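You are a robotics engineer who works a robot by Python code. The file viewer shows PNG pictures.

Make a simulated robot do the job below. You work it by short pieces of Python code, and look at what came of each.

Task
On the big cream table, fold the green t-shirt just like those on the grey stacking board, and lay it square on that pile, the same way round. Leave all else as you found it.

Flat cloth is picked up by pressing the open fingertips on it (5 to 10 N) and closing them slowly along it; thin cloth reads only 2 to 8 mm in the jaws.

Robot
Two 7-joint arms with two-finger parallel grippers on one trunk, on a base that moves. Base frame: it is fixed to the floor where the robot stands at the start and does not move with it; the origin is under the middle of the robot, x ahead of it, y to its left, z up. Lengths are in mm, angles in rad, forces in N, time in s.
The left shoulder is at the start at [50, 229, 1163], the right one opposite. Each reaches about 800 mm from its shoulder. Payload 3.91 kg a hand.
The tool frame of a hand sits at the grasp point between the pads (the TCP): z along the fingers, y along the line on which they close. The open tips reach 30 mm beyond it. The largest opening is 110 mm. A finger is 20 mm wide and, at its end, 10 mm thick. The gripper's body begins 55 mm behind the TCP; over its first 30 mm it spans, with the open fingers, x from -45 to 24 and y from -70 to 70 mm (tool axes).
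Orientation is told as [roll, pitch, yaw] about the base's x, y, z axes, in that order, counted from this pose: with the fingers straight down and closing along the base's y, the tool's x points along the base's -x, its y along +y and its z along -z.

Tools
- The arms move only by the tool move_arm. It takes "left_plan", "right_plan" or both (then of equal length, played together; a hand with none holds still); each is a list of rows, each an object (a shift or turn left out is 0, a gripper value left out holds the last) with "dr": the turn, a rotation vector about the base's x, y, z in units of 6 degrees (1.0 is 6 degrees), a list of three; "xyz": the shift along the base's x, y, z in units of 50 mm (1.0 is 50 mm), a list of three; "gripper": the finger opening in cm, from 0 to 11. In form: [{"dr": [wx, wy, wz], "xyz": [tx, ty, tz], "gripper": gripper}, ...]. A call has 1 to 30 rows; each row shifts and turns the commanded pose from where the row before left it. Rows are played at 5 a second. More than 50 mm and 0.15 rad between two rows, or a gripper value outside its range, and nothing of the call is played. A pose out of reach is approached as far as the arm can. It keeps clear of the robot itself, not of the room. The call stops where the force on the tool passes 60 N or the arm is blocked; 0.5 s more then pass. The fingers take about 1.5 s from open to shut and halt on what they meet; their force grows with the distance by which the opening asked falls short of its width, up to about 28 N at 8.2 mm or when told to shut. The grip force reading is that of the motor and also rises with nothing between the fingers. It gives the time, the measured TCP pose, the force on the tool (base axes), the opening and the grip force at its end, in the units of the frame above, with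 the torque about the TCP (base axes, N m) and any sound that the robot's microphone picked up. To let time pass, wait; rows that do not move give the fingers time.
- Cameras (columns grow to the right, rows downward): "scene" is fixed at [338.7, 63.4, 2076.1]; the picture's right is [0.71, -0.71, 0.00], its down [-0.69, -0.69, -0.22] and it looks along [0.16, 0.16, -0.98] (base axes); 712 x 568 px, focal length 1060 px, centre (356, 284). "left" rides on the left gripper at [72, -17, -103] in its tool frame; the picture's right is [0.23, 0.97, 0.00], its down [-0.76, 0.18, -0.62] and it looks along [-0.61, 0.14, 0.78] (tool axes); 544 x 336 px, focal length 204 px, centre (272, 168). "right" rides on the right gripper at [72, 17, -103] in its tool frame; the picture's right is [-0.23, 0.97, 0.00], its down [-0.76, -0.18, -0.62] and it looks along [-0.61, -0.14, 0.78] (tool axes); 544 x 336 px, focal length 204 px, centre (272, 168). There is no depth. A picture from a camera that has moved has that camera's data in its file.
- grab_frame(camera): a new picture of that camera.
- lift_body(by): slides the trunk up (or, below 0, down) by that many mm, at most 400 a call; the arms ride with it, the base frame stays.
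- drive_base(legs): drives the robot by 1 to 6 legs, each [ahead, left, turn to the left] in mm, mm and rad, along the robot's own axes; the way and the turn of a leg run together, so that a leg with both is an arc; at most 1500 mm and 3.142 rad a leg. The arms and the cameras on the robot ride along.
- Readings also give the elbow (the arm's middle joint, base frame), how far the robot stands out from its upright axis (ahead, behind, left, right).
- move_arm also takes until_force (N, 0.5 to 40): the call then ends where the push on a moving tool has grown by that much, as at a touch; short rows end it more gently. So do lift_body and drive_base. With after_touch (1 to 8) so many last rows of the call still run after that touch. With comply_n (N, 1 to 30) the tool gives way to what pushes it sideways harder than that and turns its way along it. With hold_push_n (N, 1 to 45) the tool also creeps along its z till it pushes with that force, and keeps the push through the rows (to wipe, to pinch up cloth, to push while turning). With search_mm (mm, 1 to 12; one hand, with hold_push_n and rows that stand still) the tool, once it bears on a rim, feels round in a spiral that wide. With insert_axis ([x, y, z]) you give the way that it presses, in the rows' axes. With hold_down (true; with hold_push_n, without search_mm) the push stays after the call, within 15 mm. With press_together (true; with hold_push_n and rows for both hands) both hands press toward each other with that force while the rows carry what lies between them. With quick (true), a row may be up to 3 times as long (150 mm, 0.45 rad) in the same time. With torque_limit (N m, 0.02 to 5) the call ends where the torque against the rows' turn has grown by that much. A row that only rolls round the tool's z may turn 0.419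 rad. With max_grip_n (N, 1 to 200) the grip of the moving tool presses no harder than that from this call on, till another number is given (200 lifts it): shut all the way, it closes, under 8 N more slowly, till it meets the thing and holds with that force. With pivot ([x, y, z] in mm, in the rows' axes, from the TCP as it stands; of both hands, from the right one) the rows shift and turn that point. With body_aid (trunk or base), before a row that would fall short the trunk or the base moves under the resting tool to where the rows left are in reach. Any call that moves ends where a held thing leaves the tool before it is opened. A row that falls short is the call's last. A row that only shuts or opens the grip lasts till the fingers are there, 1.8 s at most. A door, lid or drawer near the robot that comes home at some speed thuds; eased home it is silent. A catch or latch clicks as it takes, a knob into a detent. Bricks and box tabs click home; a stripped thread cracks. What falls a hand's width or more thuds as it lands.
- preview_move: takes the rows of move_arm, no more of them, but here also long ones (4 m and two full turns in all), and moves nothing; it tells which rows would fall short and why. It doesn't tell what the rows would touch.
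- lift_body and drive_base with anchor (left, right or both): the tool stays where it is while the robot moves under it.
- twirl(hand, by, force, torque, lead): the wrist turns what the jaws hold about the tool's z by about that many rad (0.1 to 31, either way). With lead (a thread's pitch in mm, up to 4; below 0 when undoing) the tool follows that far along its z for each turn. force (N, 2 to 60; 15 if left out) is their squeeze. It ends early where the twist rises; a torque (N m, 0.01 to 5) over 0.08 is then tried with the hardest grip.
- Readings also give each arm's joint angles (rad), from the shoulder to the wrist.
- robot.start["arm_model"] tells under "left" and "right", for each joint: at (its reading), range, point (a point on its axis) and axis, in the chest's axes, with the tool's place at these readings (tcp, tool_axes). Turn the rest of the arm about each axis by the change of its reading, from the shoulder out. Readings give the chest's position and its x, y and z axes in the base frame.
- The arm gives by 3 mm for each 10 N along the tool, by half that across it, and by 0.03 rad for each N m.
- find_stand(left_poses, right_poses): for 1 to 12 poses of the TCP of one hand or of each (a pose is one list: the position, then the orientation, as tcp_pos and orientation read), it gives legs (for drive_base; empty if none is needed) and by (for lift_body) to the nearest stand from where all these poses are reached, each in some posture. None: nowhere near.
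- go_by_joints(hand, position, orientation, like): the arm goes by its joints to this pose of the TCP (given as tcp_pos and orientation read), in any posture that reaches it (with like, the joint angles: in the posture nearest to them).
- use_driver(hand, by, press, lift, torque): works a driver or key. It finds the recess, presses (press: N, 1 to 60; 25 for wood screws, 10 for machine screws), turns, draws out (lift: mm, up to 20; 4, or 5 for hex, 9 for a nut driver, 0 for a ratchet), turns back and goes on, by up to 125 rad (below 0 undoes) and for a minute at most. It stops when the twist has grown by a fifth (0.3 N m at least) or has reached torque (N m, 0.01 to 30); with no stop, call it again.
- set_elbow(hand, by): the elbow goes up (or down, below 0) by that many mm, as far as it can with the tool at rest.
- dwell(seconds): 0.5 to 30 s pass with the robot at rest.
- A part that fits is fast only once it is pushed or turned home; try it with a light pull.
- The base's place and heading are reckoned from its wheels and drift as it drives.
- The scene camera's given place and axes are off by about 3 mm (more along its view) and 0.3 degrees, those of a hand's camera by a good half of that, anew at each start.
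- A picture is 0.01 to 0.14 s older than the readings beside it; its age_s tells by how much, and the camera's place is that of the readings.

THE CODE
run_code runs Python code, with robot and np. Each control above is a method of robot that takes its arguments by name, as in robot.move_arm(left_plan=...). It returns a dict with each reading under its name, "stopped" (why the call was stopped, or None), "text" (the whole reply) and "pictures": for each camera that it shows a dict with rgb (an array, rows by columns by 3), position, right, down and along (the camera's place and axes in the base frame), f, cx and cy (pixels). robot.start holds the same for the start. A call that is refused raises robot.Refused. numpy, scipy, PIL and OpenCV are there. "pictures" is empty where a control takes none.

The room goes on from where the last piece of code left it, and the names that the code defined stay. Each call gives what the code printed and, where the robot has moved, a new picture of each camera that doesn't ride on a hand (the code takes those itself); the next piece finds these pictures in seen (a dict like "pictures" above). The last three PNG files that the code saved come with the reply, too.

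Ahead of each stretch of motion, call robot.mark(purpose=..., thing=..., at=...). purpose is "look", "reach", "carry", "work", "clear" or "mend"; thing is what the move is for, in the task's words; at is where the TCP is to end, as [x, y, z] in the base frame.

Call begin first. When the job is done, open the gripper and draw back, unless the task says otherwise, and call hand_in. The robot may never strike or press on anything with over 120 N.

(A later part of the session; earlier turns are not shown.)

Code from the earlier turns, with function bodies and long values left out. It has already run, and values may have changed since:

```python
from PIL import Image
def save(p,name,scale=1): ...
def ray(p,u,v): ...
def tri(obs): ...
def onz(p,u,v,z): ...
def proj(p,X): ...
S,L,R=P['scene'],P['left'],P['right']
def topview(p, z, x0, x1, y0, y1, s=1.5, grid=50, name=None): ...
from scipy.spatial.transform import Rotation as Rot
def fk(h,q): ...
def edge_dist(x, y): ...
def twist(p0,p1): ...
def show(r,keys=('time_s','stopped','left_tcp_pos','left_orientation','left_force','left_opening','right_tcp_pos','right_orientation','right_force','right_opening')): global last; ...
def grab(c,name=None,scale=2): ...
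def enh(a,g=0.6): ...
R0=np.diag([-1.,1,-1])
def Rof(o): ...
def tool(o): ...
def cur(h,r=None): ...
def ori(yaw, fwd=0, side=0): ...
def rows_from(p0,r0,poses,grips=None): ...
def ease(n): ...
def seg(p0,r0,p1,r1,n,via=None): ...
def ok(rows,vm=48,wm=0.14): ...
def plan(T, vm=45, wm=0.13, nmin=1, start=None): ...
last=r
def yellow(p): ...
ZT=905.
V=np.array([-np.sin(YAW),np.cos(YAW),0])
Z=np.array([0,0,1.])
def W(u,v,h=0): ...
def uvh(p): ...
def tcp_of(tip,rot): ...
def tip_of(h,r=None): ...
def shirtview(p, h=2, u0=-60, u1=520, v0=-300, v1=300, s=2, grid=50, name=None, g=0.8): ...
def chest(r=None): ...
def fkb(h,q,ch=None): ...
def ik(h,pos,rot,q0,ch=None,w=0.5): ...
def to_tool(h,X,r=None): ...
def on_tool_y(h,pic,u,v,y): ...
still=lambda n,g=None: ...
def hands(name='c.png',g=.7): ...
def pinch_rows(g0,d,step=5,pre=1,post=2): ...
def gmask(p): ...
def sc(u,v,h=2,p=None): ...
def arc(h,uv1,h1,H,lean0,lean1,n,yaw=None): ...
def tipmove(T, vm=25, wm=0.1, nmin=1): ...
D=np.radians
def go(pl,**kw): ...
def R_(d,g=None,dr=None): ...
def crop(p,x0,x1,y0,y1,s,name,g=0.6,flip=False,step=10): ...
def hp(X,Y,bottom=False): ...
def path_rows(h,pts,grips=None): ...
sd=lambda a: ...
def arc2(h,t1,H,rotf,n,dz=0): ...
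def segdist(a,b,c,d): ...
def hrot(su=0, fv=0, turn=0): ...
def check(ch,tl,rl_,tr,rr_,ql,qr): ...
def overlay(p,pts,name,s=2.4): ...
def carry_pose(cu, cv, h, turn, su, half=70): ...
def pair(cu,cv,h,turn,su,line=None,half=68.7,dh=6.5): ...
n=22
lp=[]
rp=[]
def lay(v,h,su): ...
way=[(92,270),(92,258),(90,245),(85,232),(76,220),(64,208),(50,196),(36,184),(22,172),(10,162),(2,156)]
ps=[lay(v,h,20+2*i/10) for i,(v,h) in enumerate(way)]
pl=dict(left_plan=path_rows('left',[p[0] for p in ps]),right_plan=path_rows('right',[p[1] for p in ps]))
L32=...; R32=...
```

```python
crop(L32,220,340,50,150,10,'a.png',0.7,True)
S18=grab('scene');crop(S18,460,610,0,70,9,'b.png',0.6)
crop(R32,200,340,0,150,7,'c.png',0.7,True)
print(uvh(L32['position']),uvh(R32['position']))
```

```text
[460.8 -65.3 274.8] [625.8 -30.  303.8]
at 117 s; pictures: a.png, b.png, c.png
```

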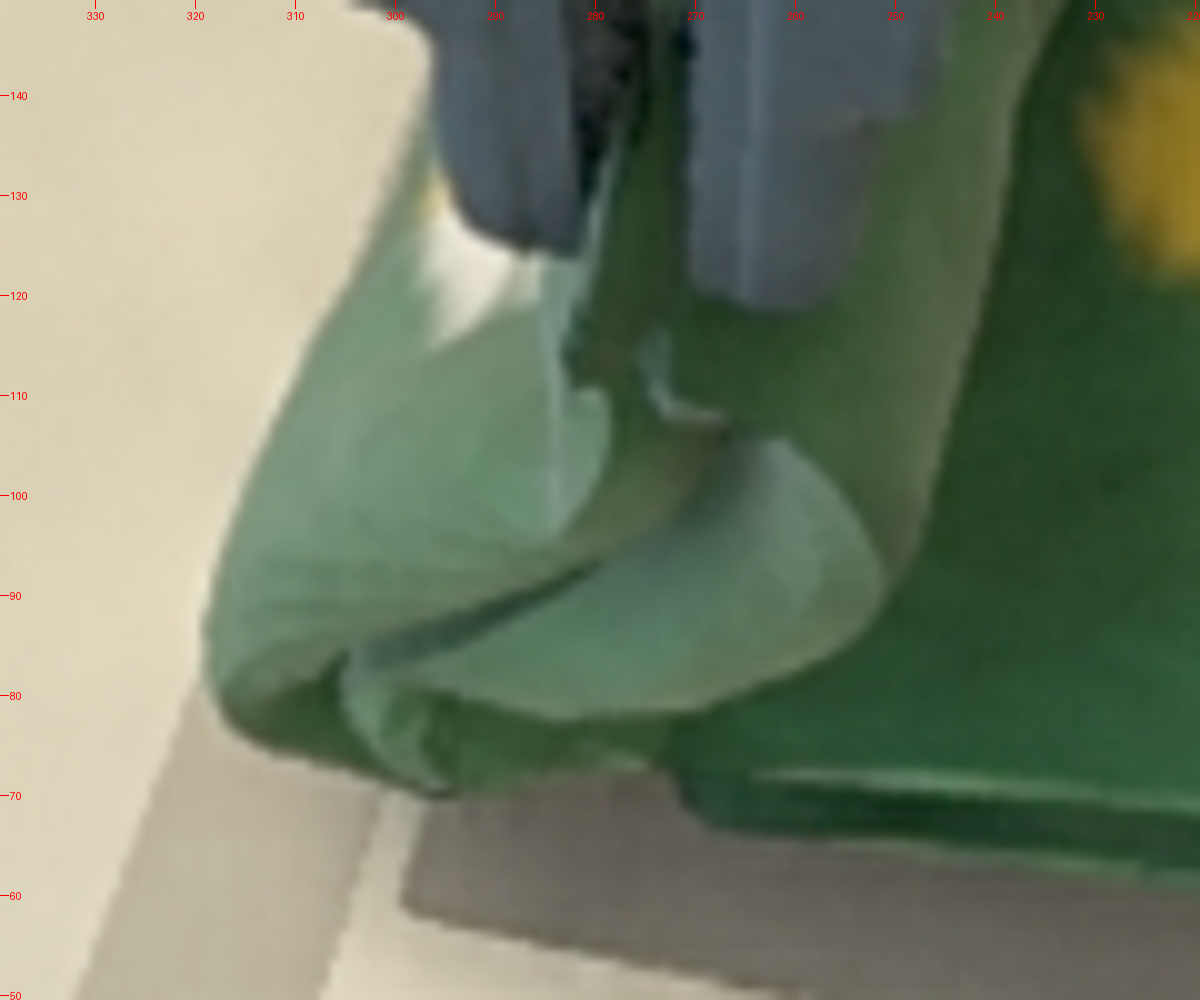

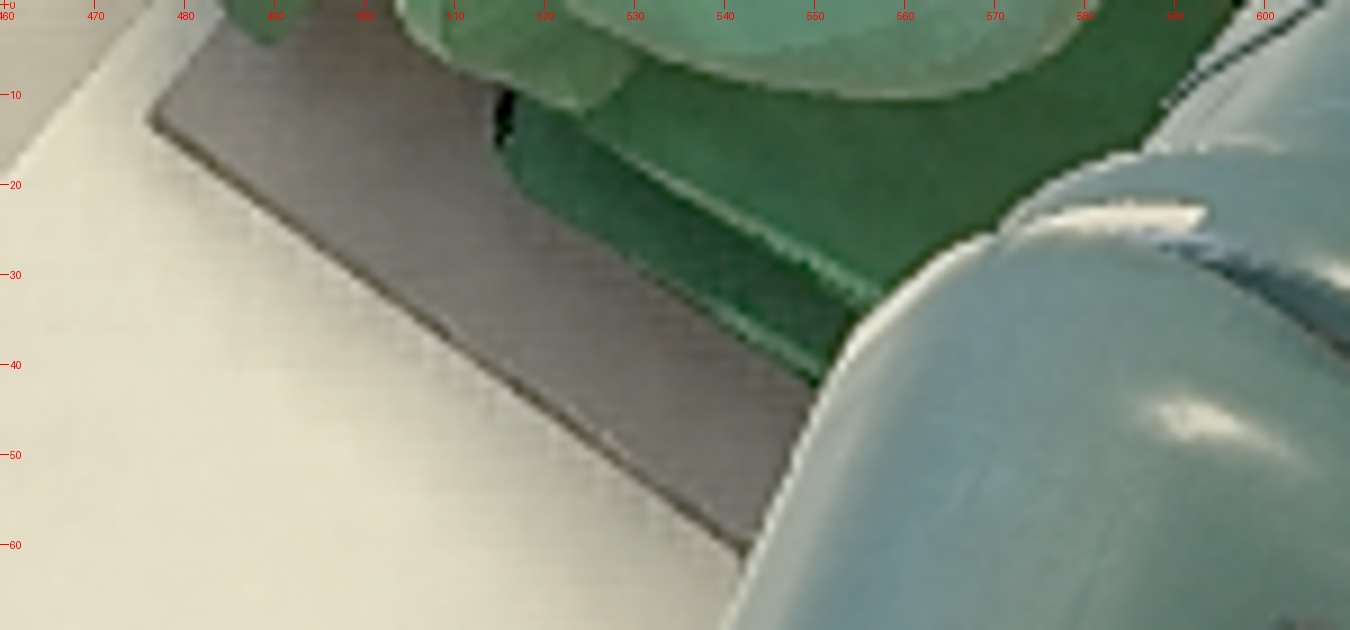

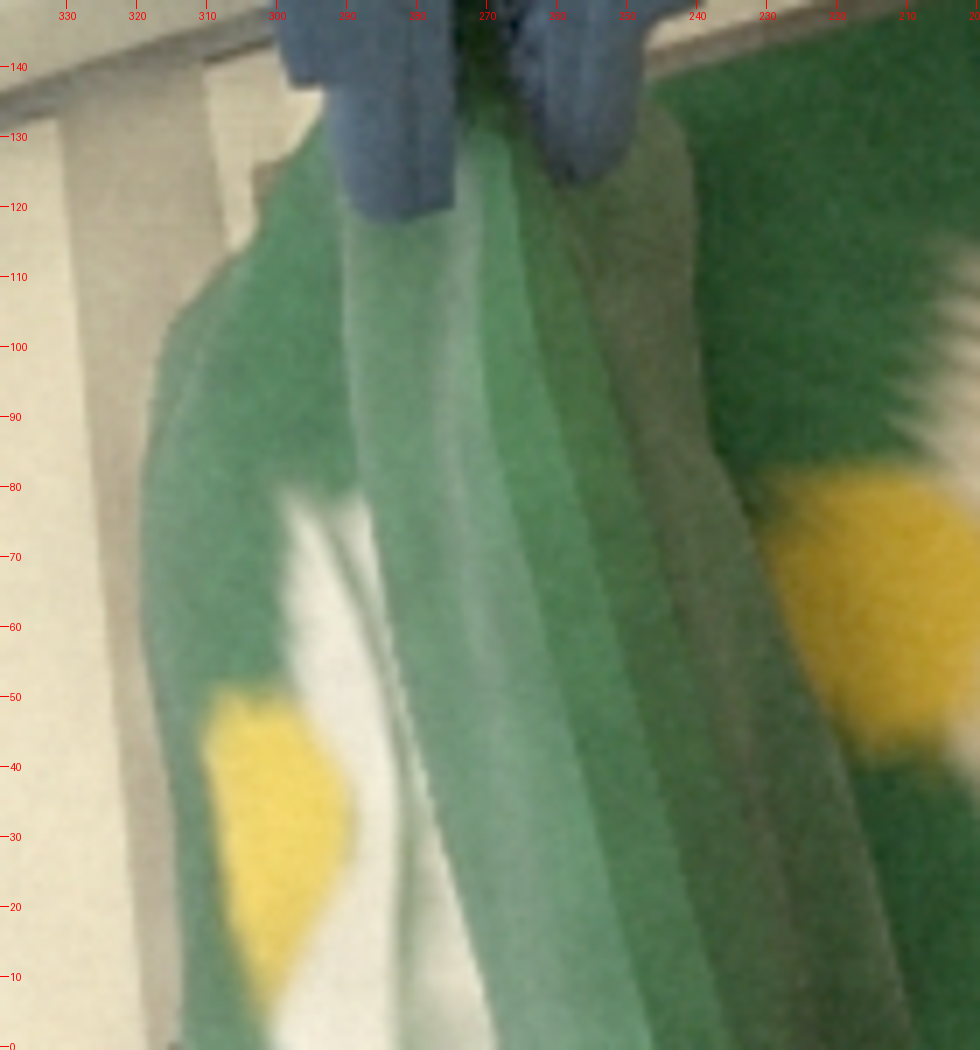

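```python
way=[(-6,156),(-18,156),(-32,155),(-46,152),(-58,147),(-67,141),(-72,137)]
ps=[lay(v,h,22+2*i/6) for i,(v,h) in enumerate(way)]
pl=dict(left_plan=path_rows('left',[p[0] for p in ps]),right_plan=path_rows('right',[p[1] for p in ps]))
if go(pl):
    print(last['right_elbow'])
    L33,R33=hands()
    crop(L33,220,380,40,160,8,'a.png',0.7,True)
    S19=grab('scene');crop(S19,460,610,0,70,9,'b.png',0.8)
```

```text
time_s: 118.9 | stopped: None | left_tcp_pos: [915.7, 204.0, 1068.6] | left_orientation: [0.419, -0.005, 0.103] | left_force: [0.4, -0.6, -0.3] | left_opening: 6.3 | right_tcp_pos: [1049.7, 222.8, 1073.5] | right_orientation: [0.43, 0.234, 0.206] | right_force: [-0.6, 0.1, -0.8] | right_opening: 7.0
tips [535.9 -71.7 136.2] [663.2 -63.7 142. ] q [1.798, -0.185, -1.834, 1.644, 1.363, -1.363, 0.323] [1.279, 1.429, -1.368, 2.307, -1.808, 1.072, -0.723]
[1339.1, -34.2, 1254.1]
at 120 s; pictures: scene, c.png, a.png, b.png
```

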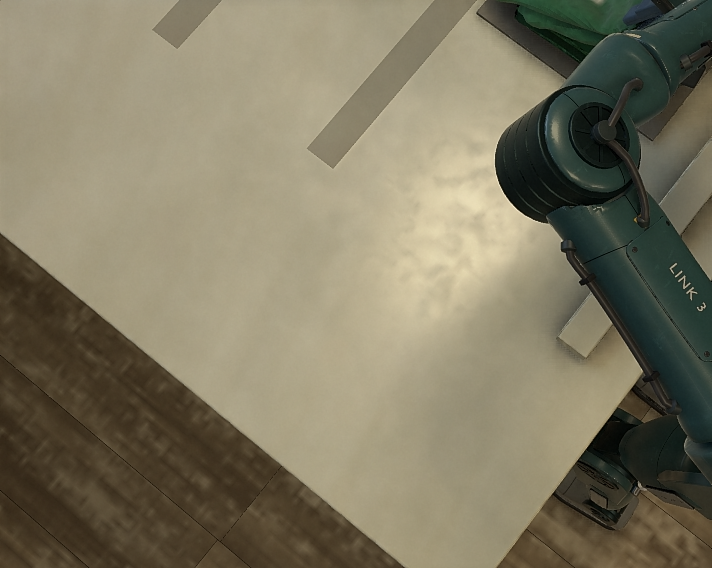

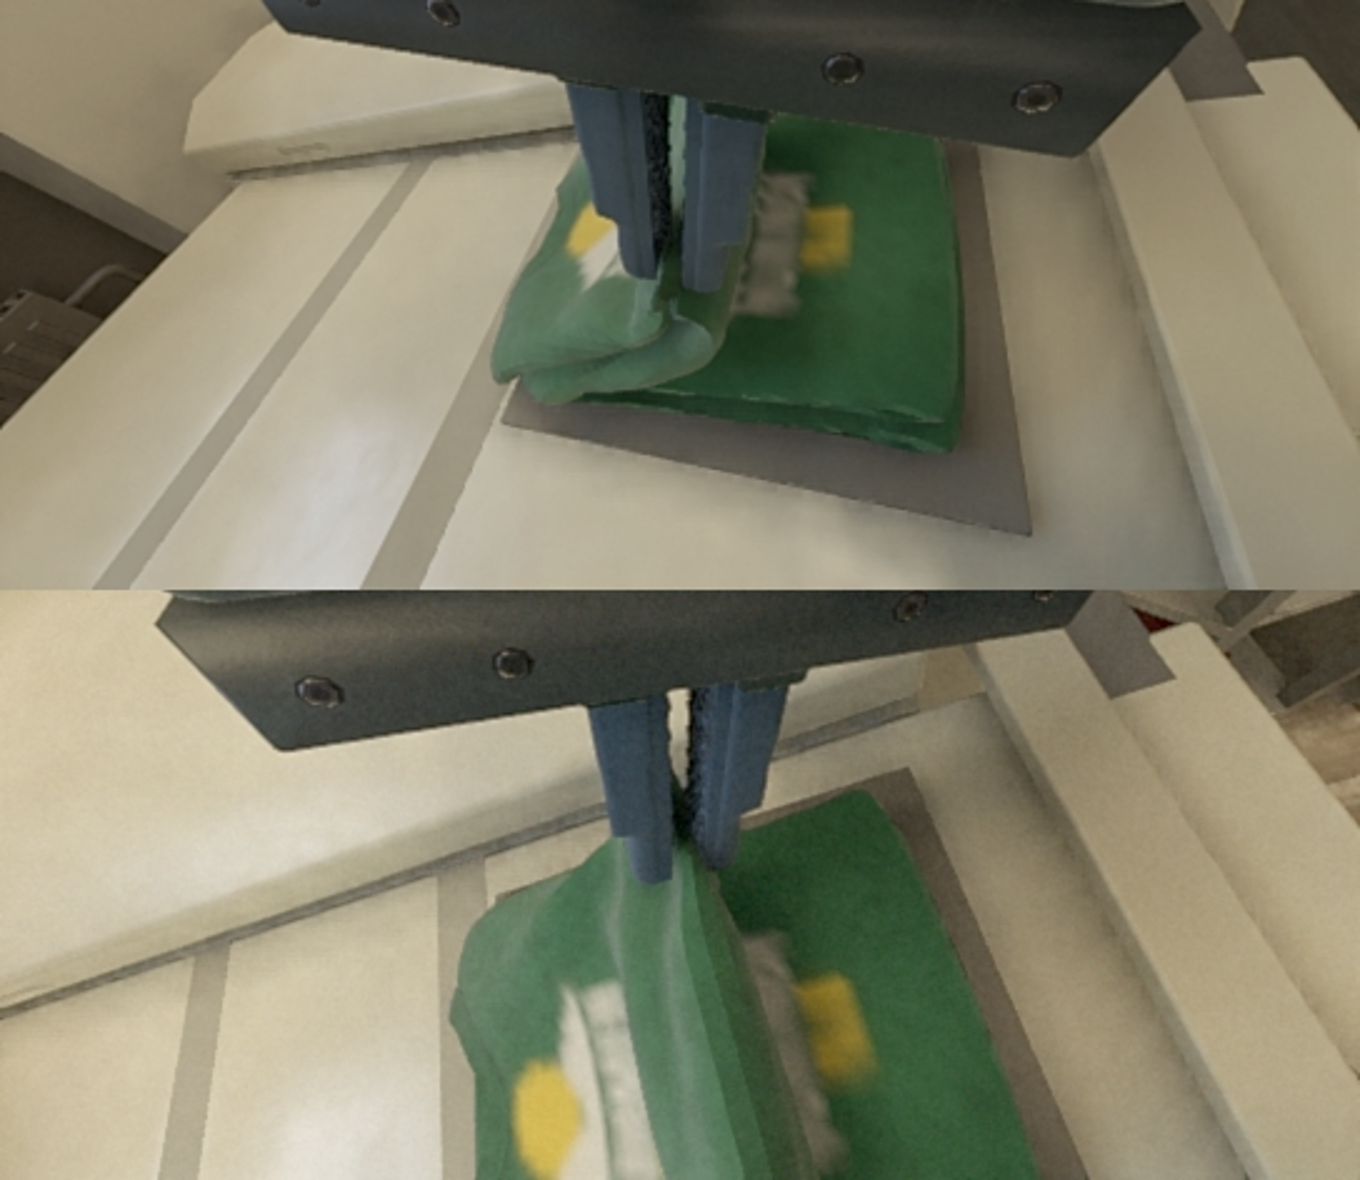

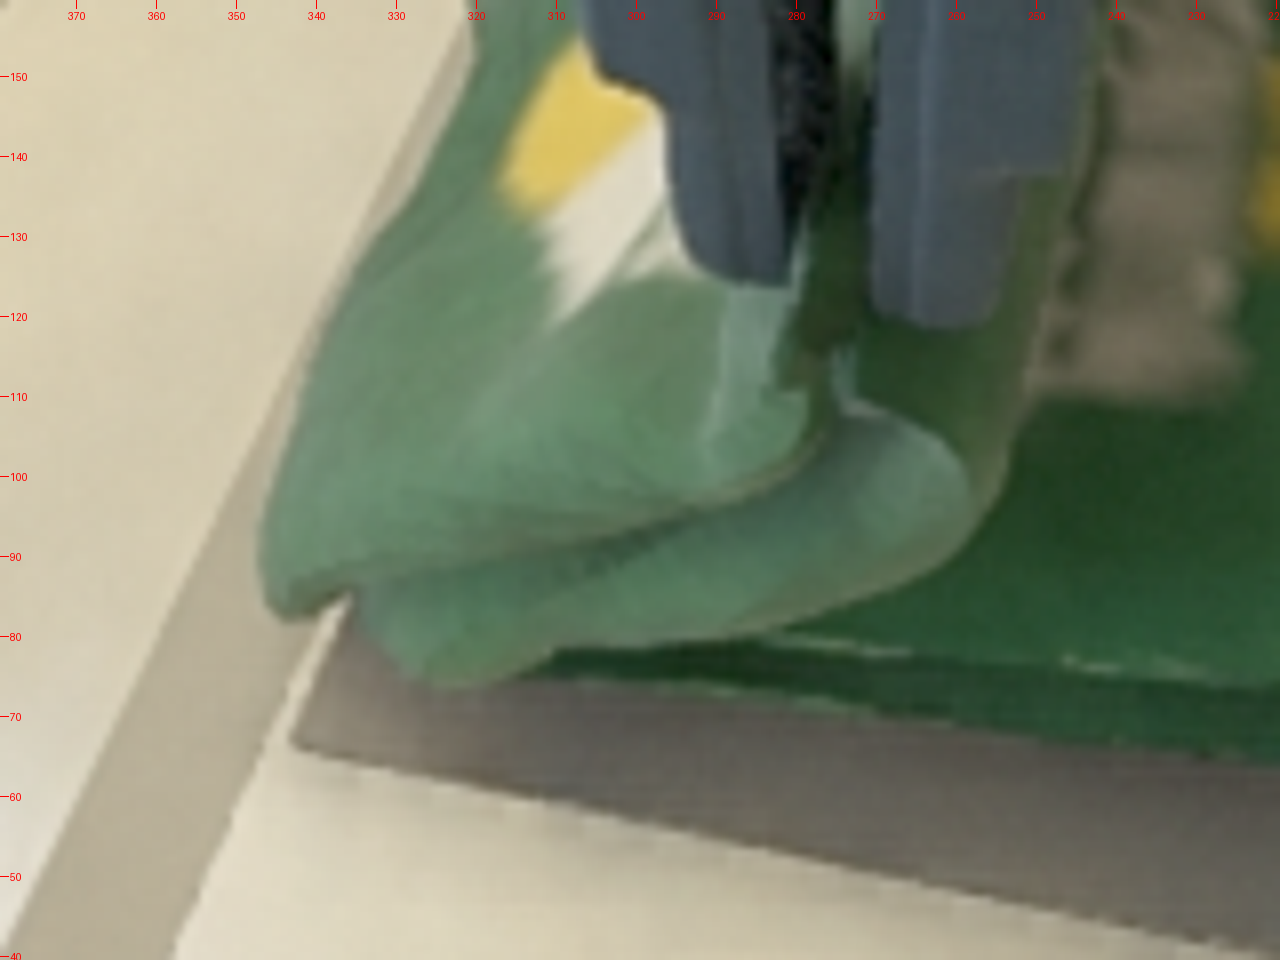

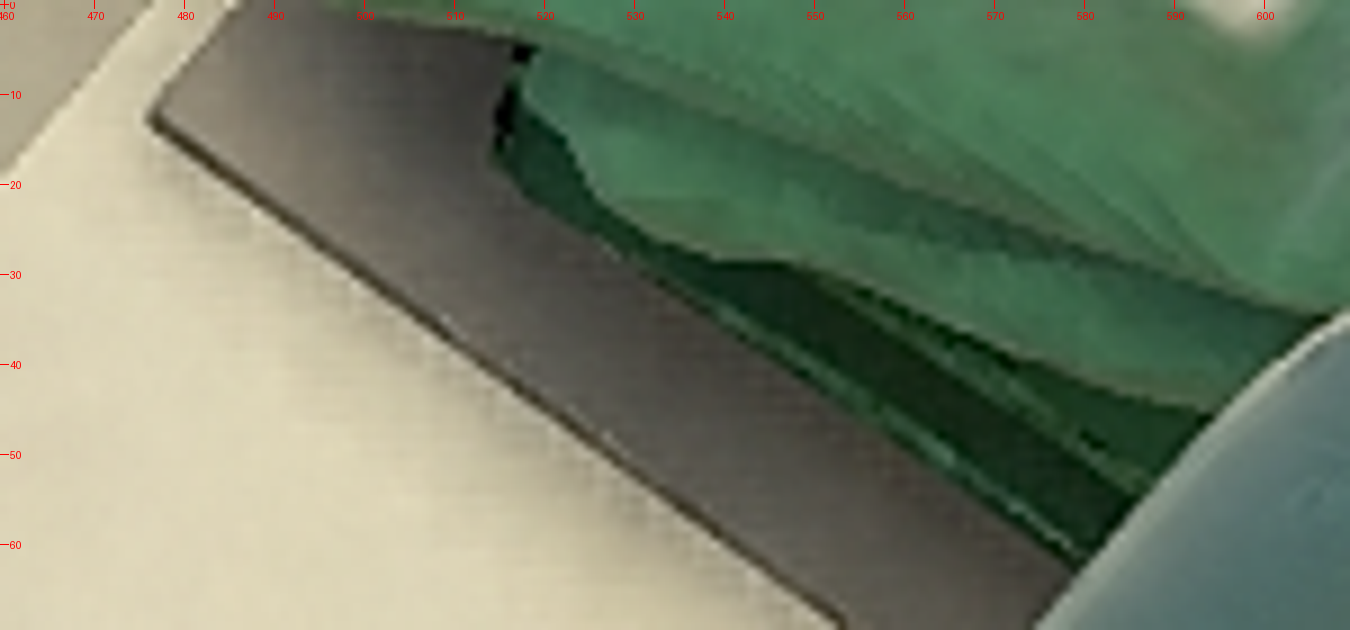

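```python
way=[(-78,131),(-87,122),(-96,111),(-103,99),(-109,87),(-113,76),(-115,68),(-116,64)]
ps=[lay(v,h,24+3*i/7) for i,(v,h) in enumerate(way)]
pl=dict(left_plan=path_rows('left',[p[0] for p in ps]),right_plan=path_rows('right',[p[1] for p in ps]))
if go(pl):
    print(last['right_elbow'])
    L34,R34=hands()
    a=shirtview(L34,45,440,760,-180,160,2.2,20);b=shirtview(R34,58,440,760,-180,160,2.2,20)
    Image.fromarray(np.hstack([np.array(a),np.array(b)])).save('b.png')
    S20=grab('scene');crop(S20,460,712,0,150,5,'a.png',0.8)
```

```text
time_s: 125.3 | stopped: None | left_tcp_pos: [920.2, 158.3, 996.3] | left_orientation: [0.475, 0.003, 0.105] | left_force: [0.6, -0.4, 0.8] | left_opening: 6.3 | right_tcp_pos: [1056.0, 176.8, 1000.0] | right_orientation: [0.489, 0.235, 0.223] | right_force: [-0.7, 0.1, -0.6] | right_opening: 7.0
tips [ 536.7 -116.2   64.6] [ 665.8 -108.5   69.2] q [1.688, -0.29, -1.976, 1.719, 1.183, -1.354, 0.569] [1.061, 1.534, -1.518, 2.414, -2.203, 0.799, -0.578]
[1347.0, -68.0, 1253.9]
at 126 s; pictures: scene, c.png, b.png, a.png
```

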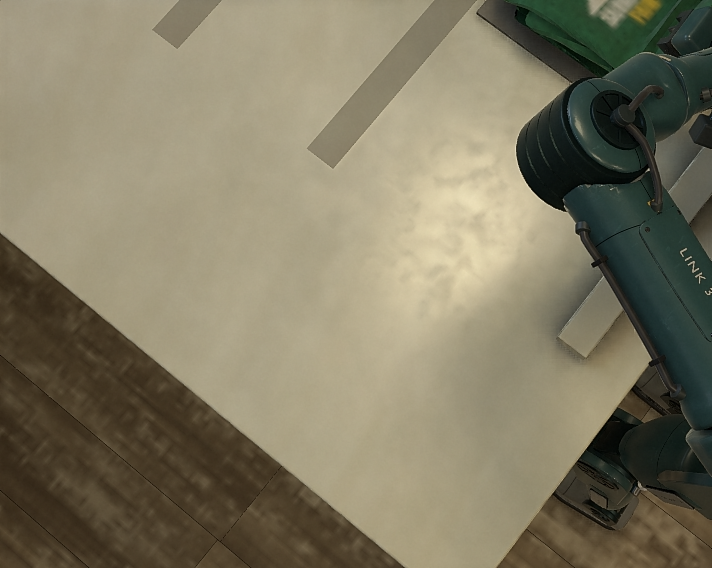

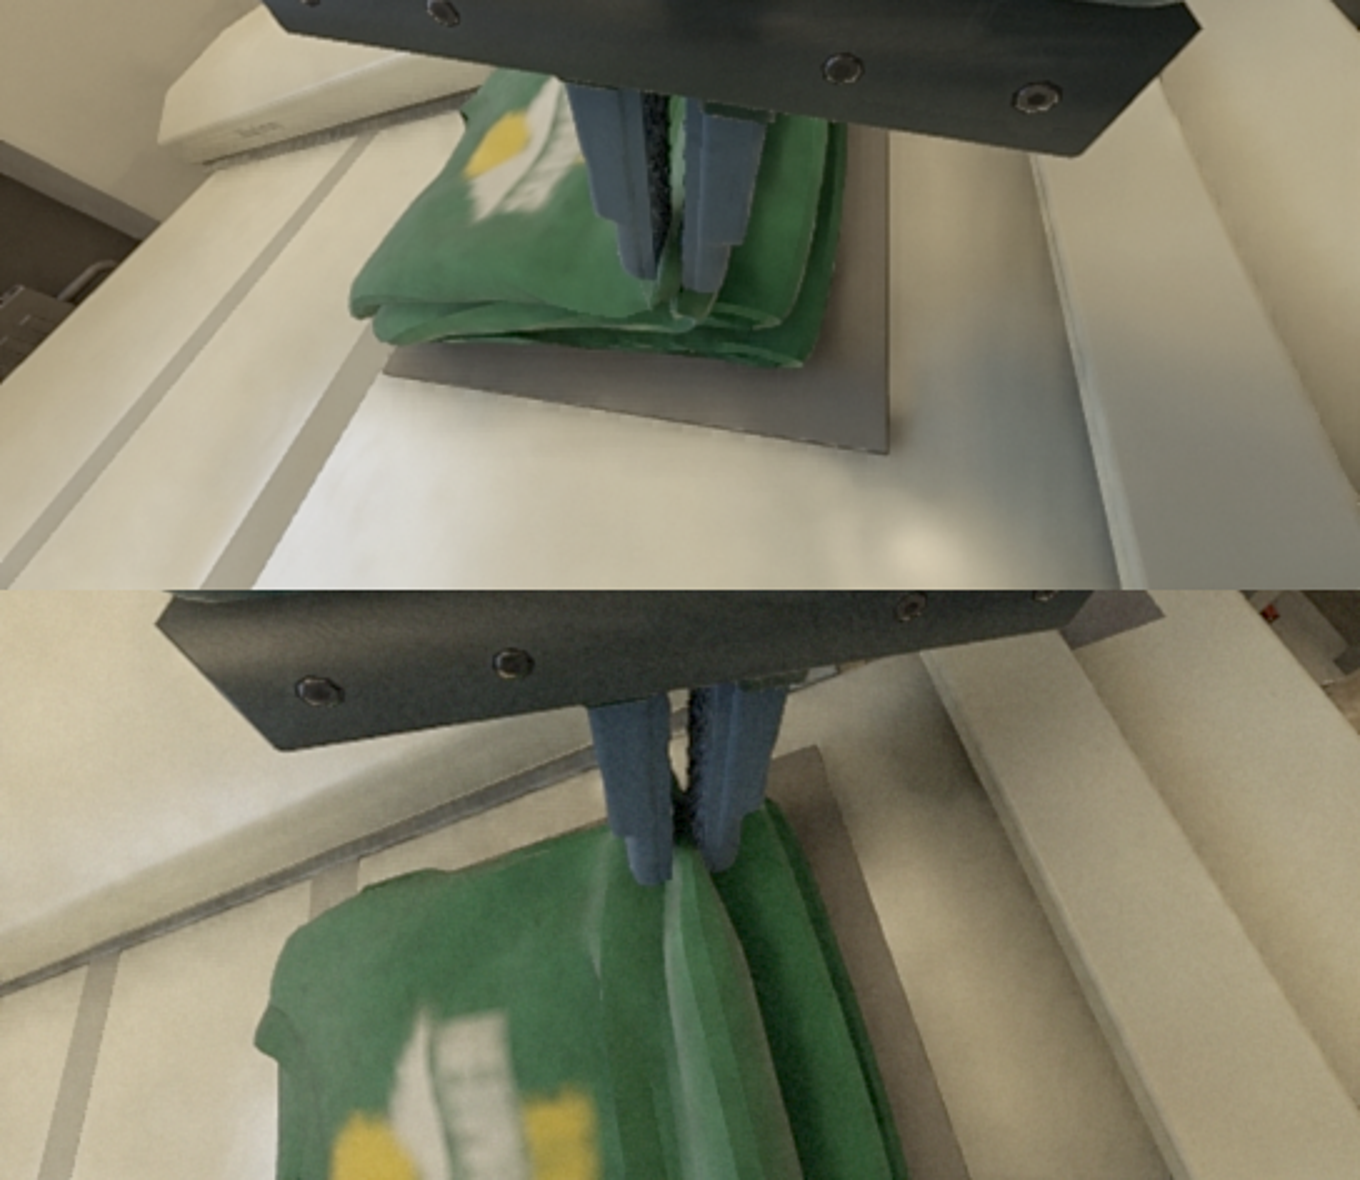

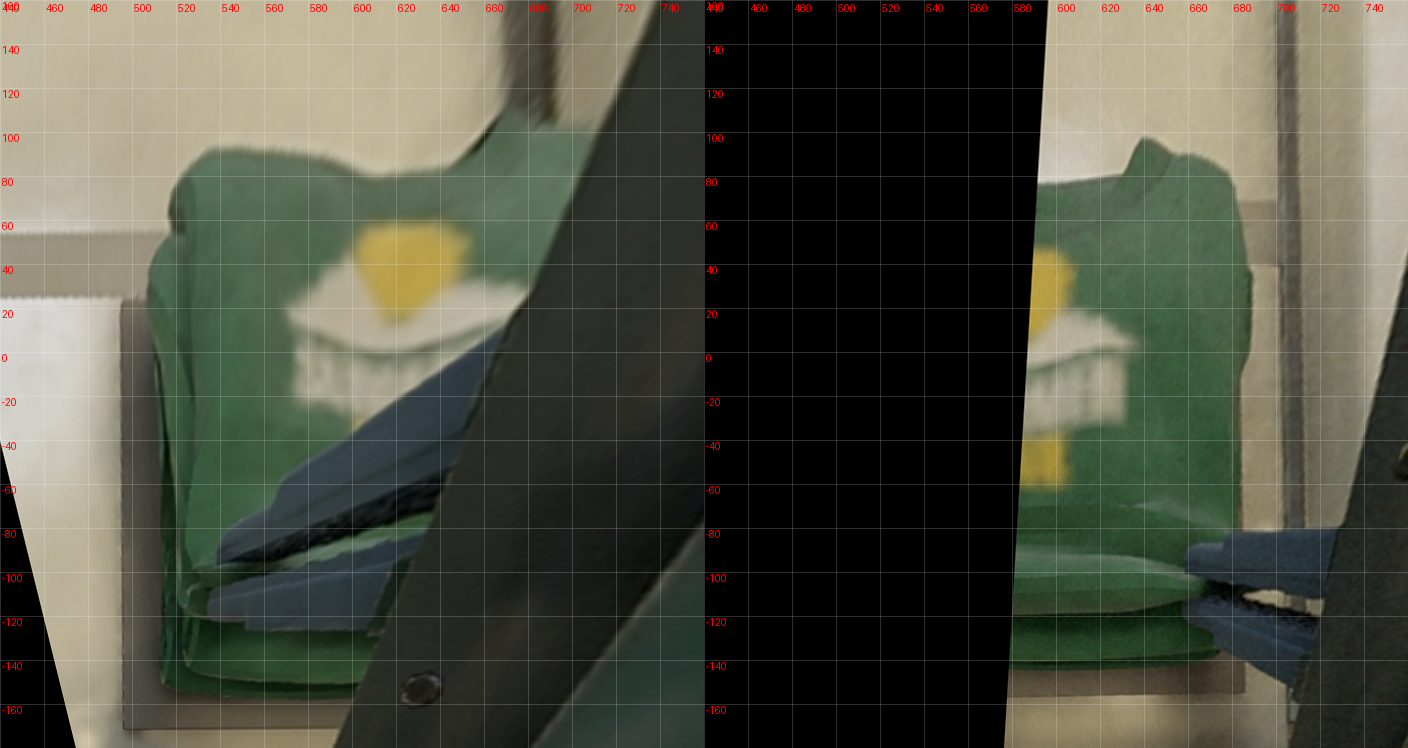

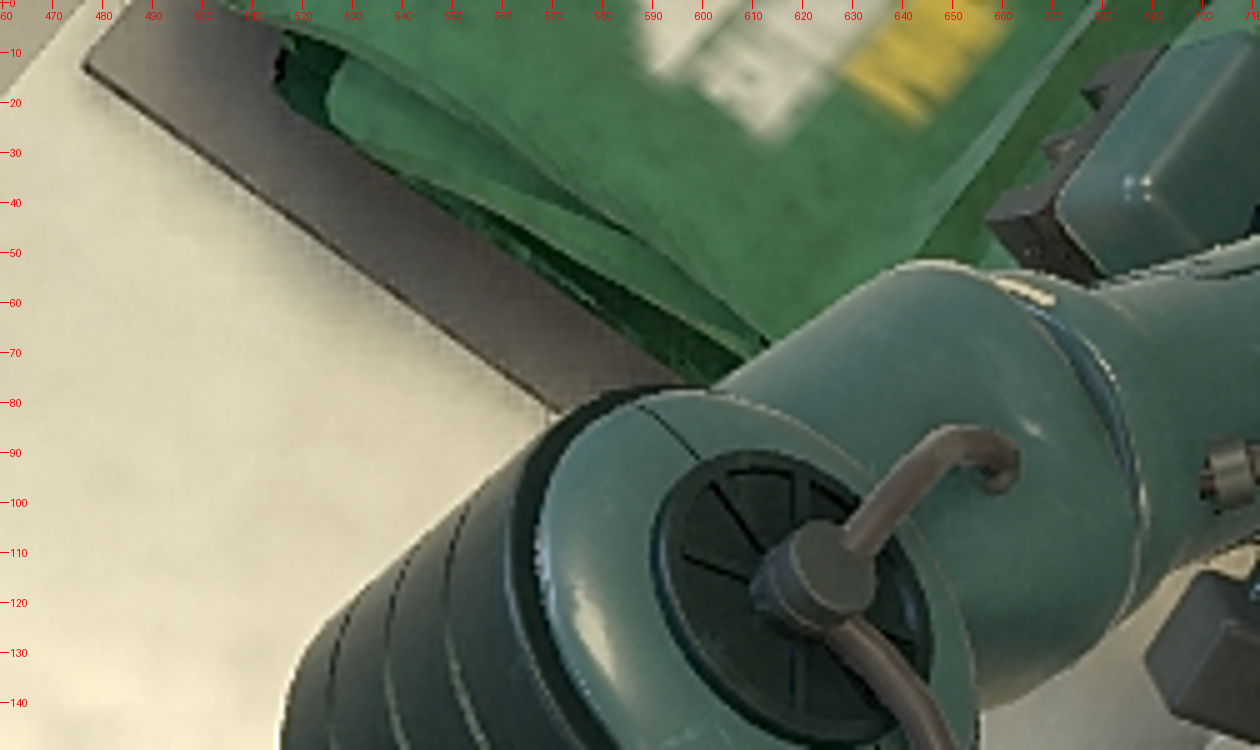

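```python
crop(R34,230,460,0,150,6,'a.png',0.8,True)
crop(L34,200,420,70,215,6,'b.png',0.8,True)
print(uvh(L34['position']),uvh(R34['position']))
print(yellow(R34),yellow(L34),yellow(S20))
for n,obs in dict(sqL=[(S20,643,25),(R34,*hp(598,1178,True))]).items():
    X,e=tri(obs);print(n,uvh(X),e)
print('model square corner',[uvh(onz(S,u,v,ZT+44)) for u,v in [(661,41),(677,21),(648,30)]],'model white',uvh(onz(S,635,46,ZT+44)))
for h in (55,62,70,78): print(h,'mine',uvh(onz(S20,643,25,ZT+h)),uvh(onz(S20,613,28,ZT+h)),'R',uvh(onz(R34,*hp(590,1092,True),ZT+h)),uvh(onz(R34,*hp(256,1042,True),ZT+h)),'L',uvh(onz(L34,*hp(462,115),ZT+h)))
```

```text
[ 466.6 -194.4  176.1] [ 632.7 -161.8  207.9]
[(array([319.8,  14.6]), 602), (array([394.6,   9.1]), 578)] [(array([343.2, 177.5]), 305)] [(array([644.2,   8.3]), 286)]
sqL [583.7 -66.4  61.6] [2.8, 2.8]
model square corner [array([589.3, -94.7,  44. ]), array([621.3, -93.6,  44. ]), array([590.5, -75. ,  44. ])] model white [564.9 -75.7  44. ]
55 mine [585.5 -68.   55. ] [560.2 -44.2  55. ] R [604.  -59.6  55. ] [639.6 101.3  55. ] L [647.3  79.4  55. ]
62 mine [581.5 -68.7  62. ] [556.4 -45.1  62. ] R [605.3 -64.3  62. ] [639.3  89.2  62. ] L [636.8  63.6  62. ]
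70 mine [577.  -69.5  70. ] [552.  -46.1  70. ] R [606.8 -69.7  70. ] [639.   75.5  70. ] L [624.9  45.5  70. ]
78 mine [572.4 -70.3  78. ] [547.6 -47.   78. ] R [608.3 -75.   78. ] [638.6  61.7  78. ] L [613.   27.4  78. ]
at 126 s; pictures: a.png, b.png
```

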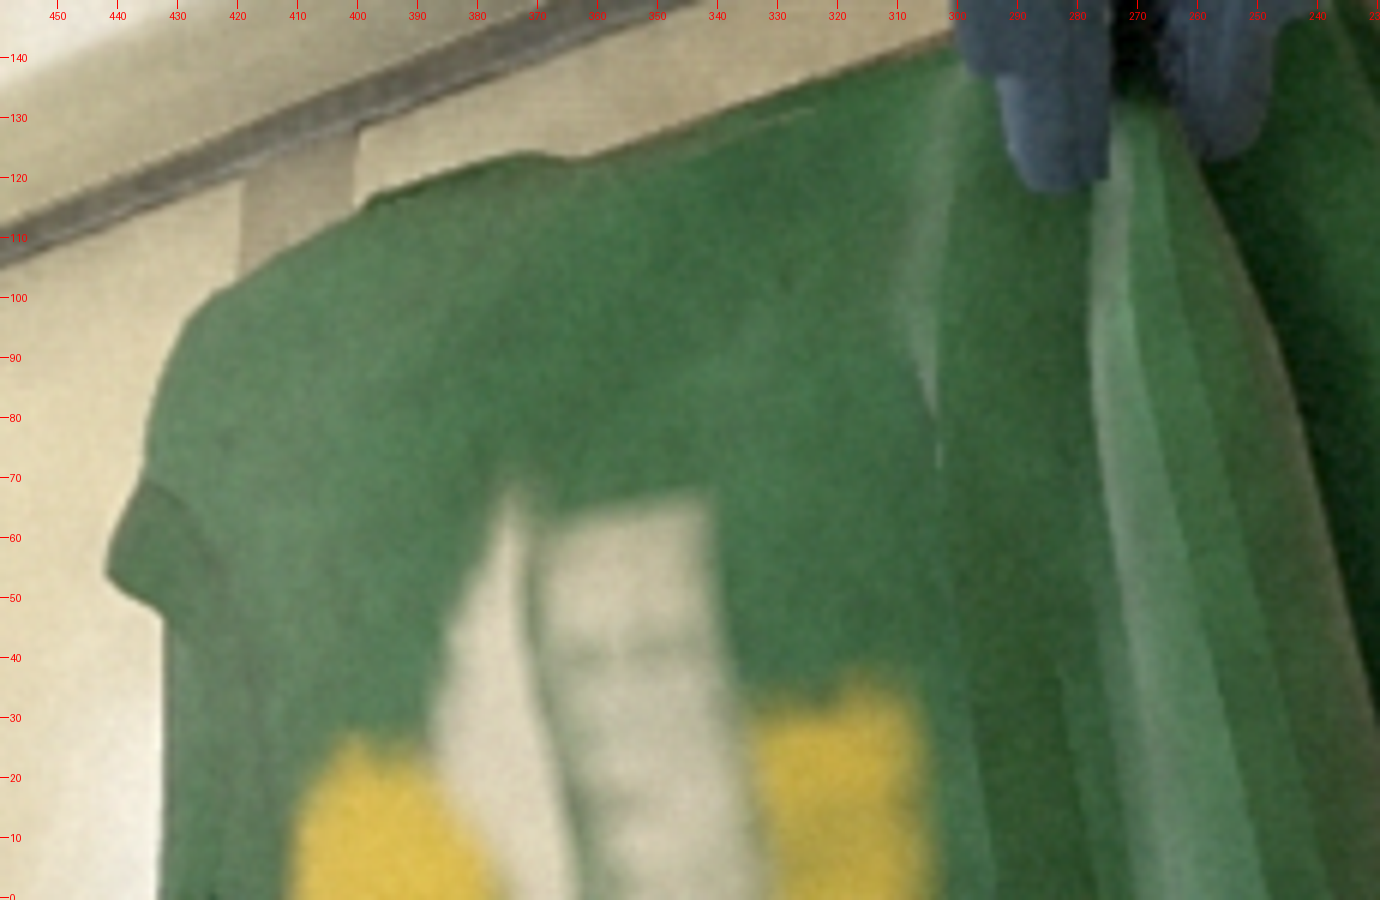

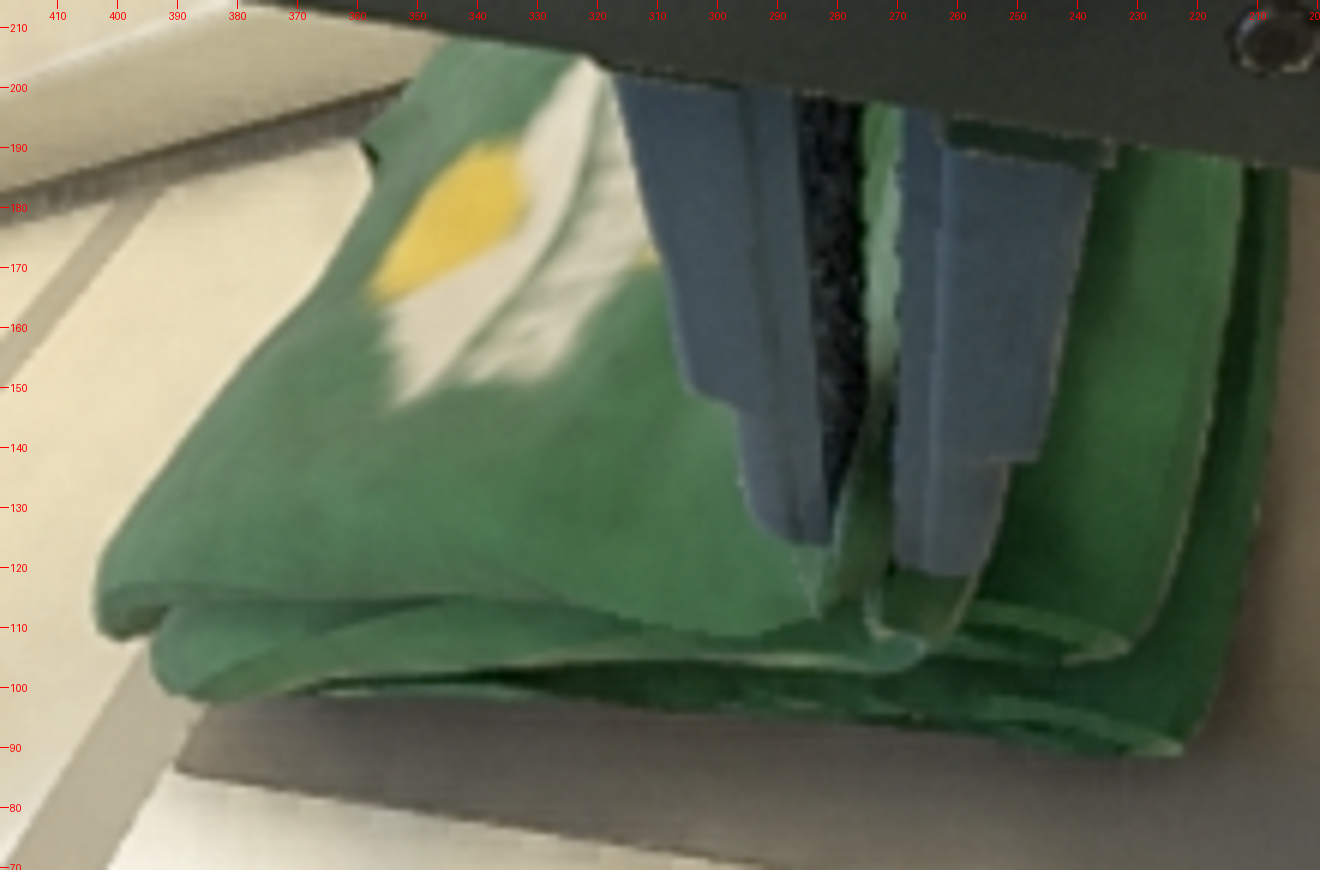

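```python
V2=Rot.from_rotvec(Z*D(1.5)).apply(V)
def farf(u,v,h,a,g,fv):
    rq=hrot(a,fv,91.5);y=(rq.as_matrix()@R0)[:,1]
    return (W(u,v,h)-y*(g/2+5),rq)
gs=[14,24,34,44,46,46];ls=[26,23,19,14,9,6];vs=[-108,-107,-106,-105,-104,-104]
lp=[farf(537,v,68,a,g,0) for v,a,g in zip(vs,ls,gs)];rp=[farf(666,v+8,73,a,g,15) for v,a,g in zip(vs,ls,gs)]
print([uvh(p[0]) for p in lp])
robot.mark(purpose='clear',thing='green t-shirt',at=tcp_of(*rp[-1]).round().tolist())
G=[g/10 for g in gs]
if go(dict(left_plan=path_rows('left',lp,G),right_plan=path_rows('right',rp,G))):
    L35,R35=hands()
    a=shirtview(L35,50,440,760,-180,160,2.2,20);b=shirtview(R35,60,440,760,-180,160,2.2,20)
    Image.fromarray(np.hstack([np.array(a),np.array(b)])).save('b.png')
    S21=grab('scene');crop(S21,460,712,0,150,5,'a.png',0.8)
```

```text
[array([ 537.3, -118.8,   62.7]), array([ 537.4, -122.6,   61.4]), array([ 537.5, -126.8,   60.8]), array([ 537.7, -131.2,   61.5]), array([ 537.7, -131.6,   63.6]), array([ 537.7, -131.8,   65.1])]
time_s: 127.2 | stopped: None | left_tcp_pos: [920.5, 154.1, 999.9] | left_orientation: [0.103, -0.006, 0.098] | left_force: [0.2, -0.2, -0.1] | left_opening: 45.9 | right_tcp_pos: [1056.7, 172.4, 1004.0] | right_orientation: [0.107, 0.259, 0.133] | right_force: [-0.1, -0.4, -0.5] | right_opening: 46.2
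tips [ 537.3 -131.    65.1] [ 666.5 -123.3   70.2] q [1.607, -0.18, -1.852, 1.595, 1.496, -1.3, 0.234] [1.236, 1.398, -1.52, 2.25, -1.689, 1.127, -0.766]
at 127 s; pictures: scene, c.png, b.png, a.png
```

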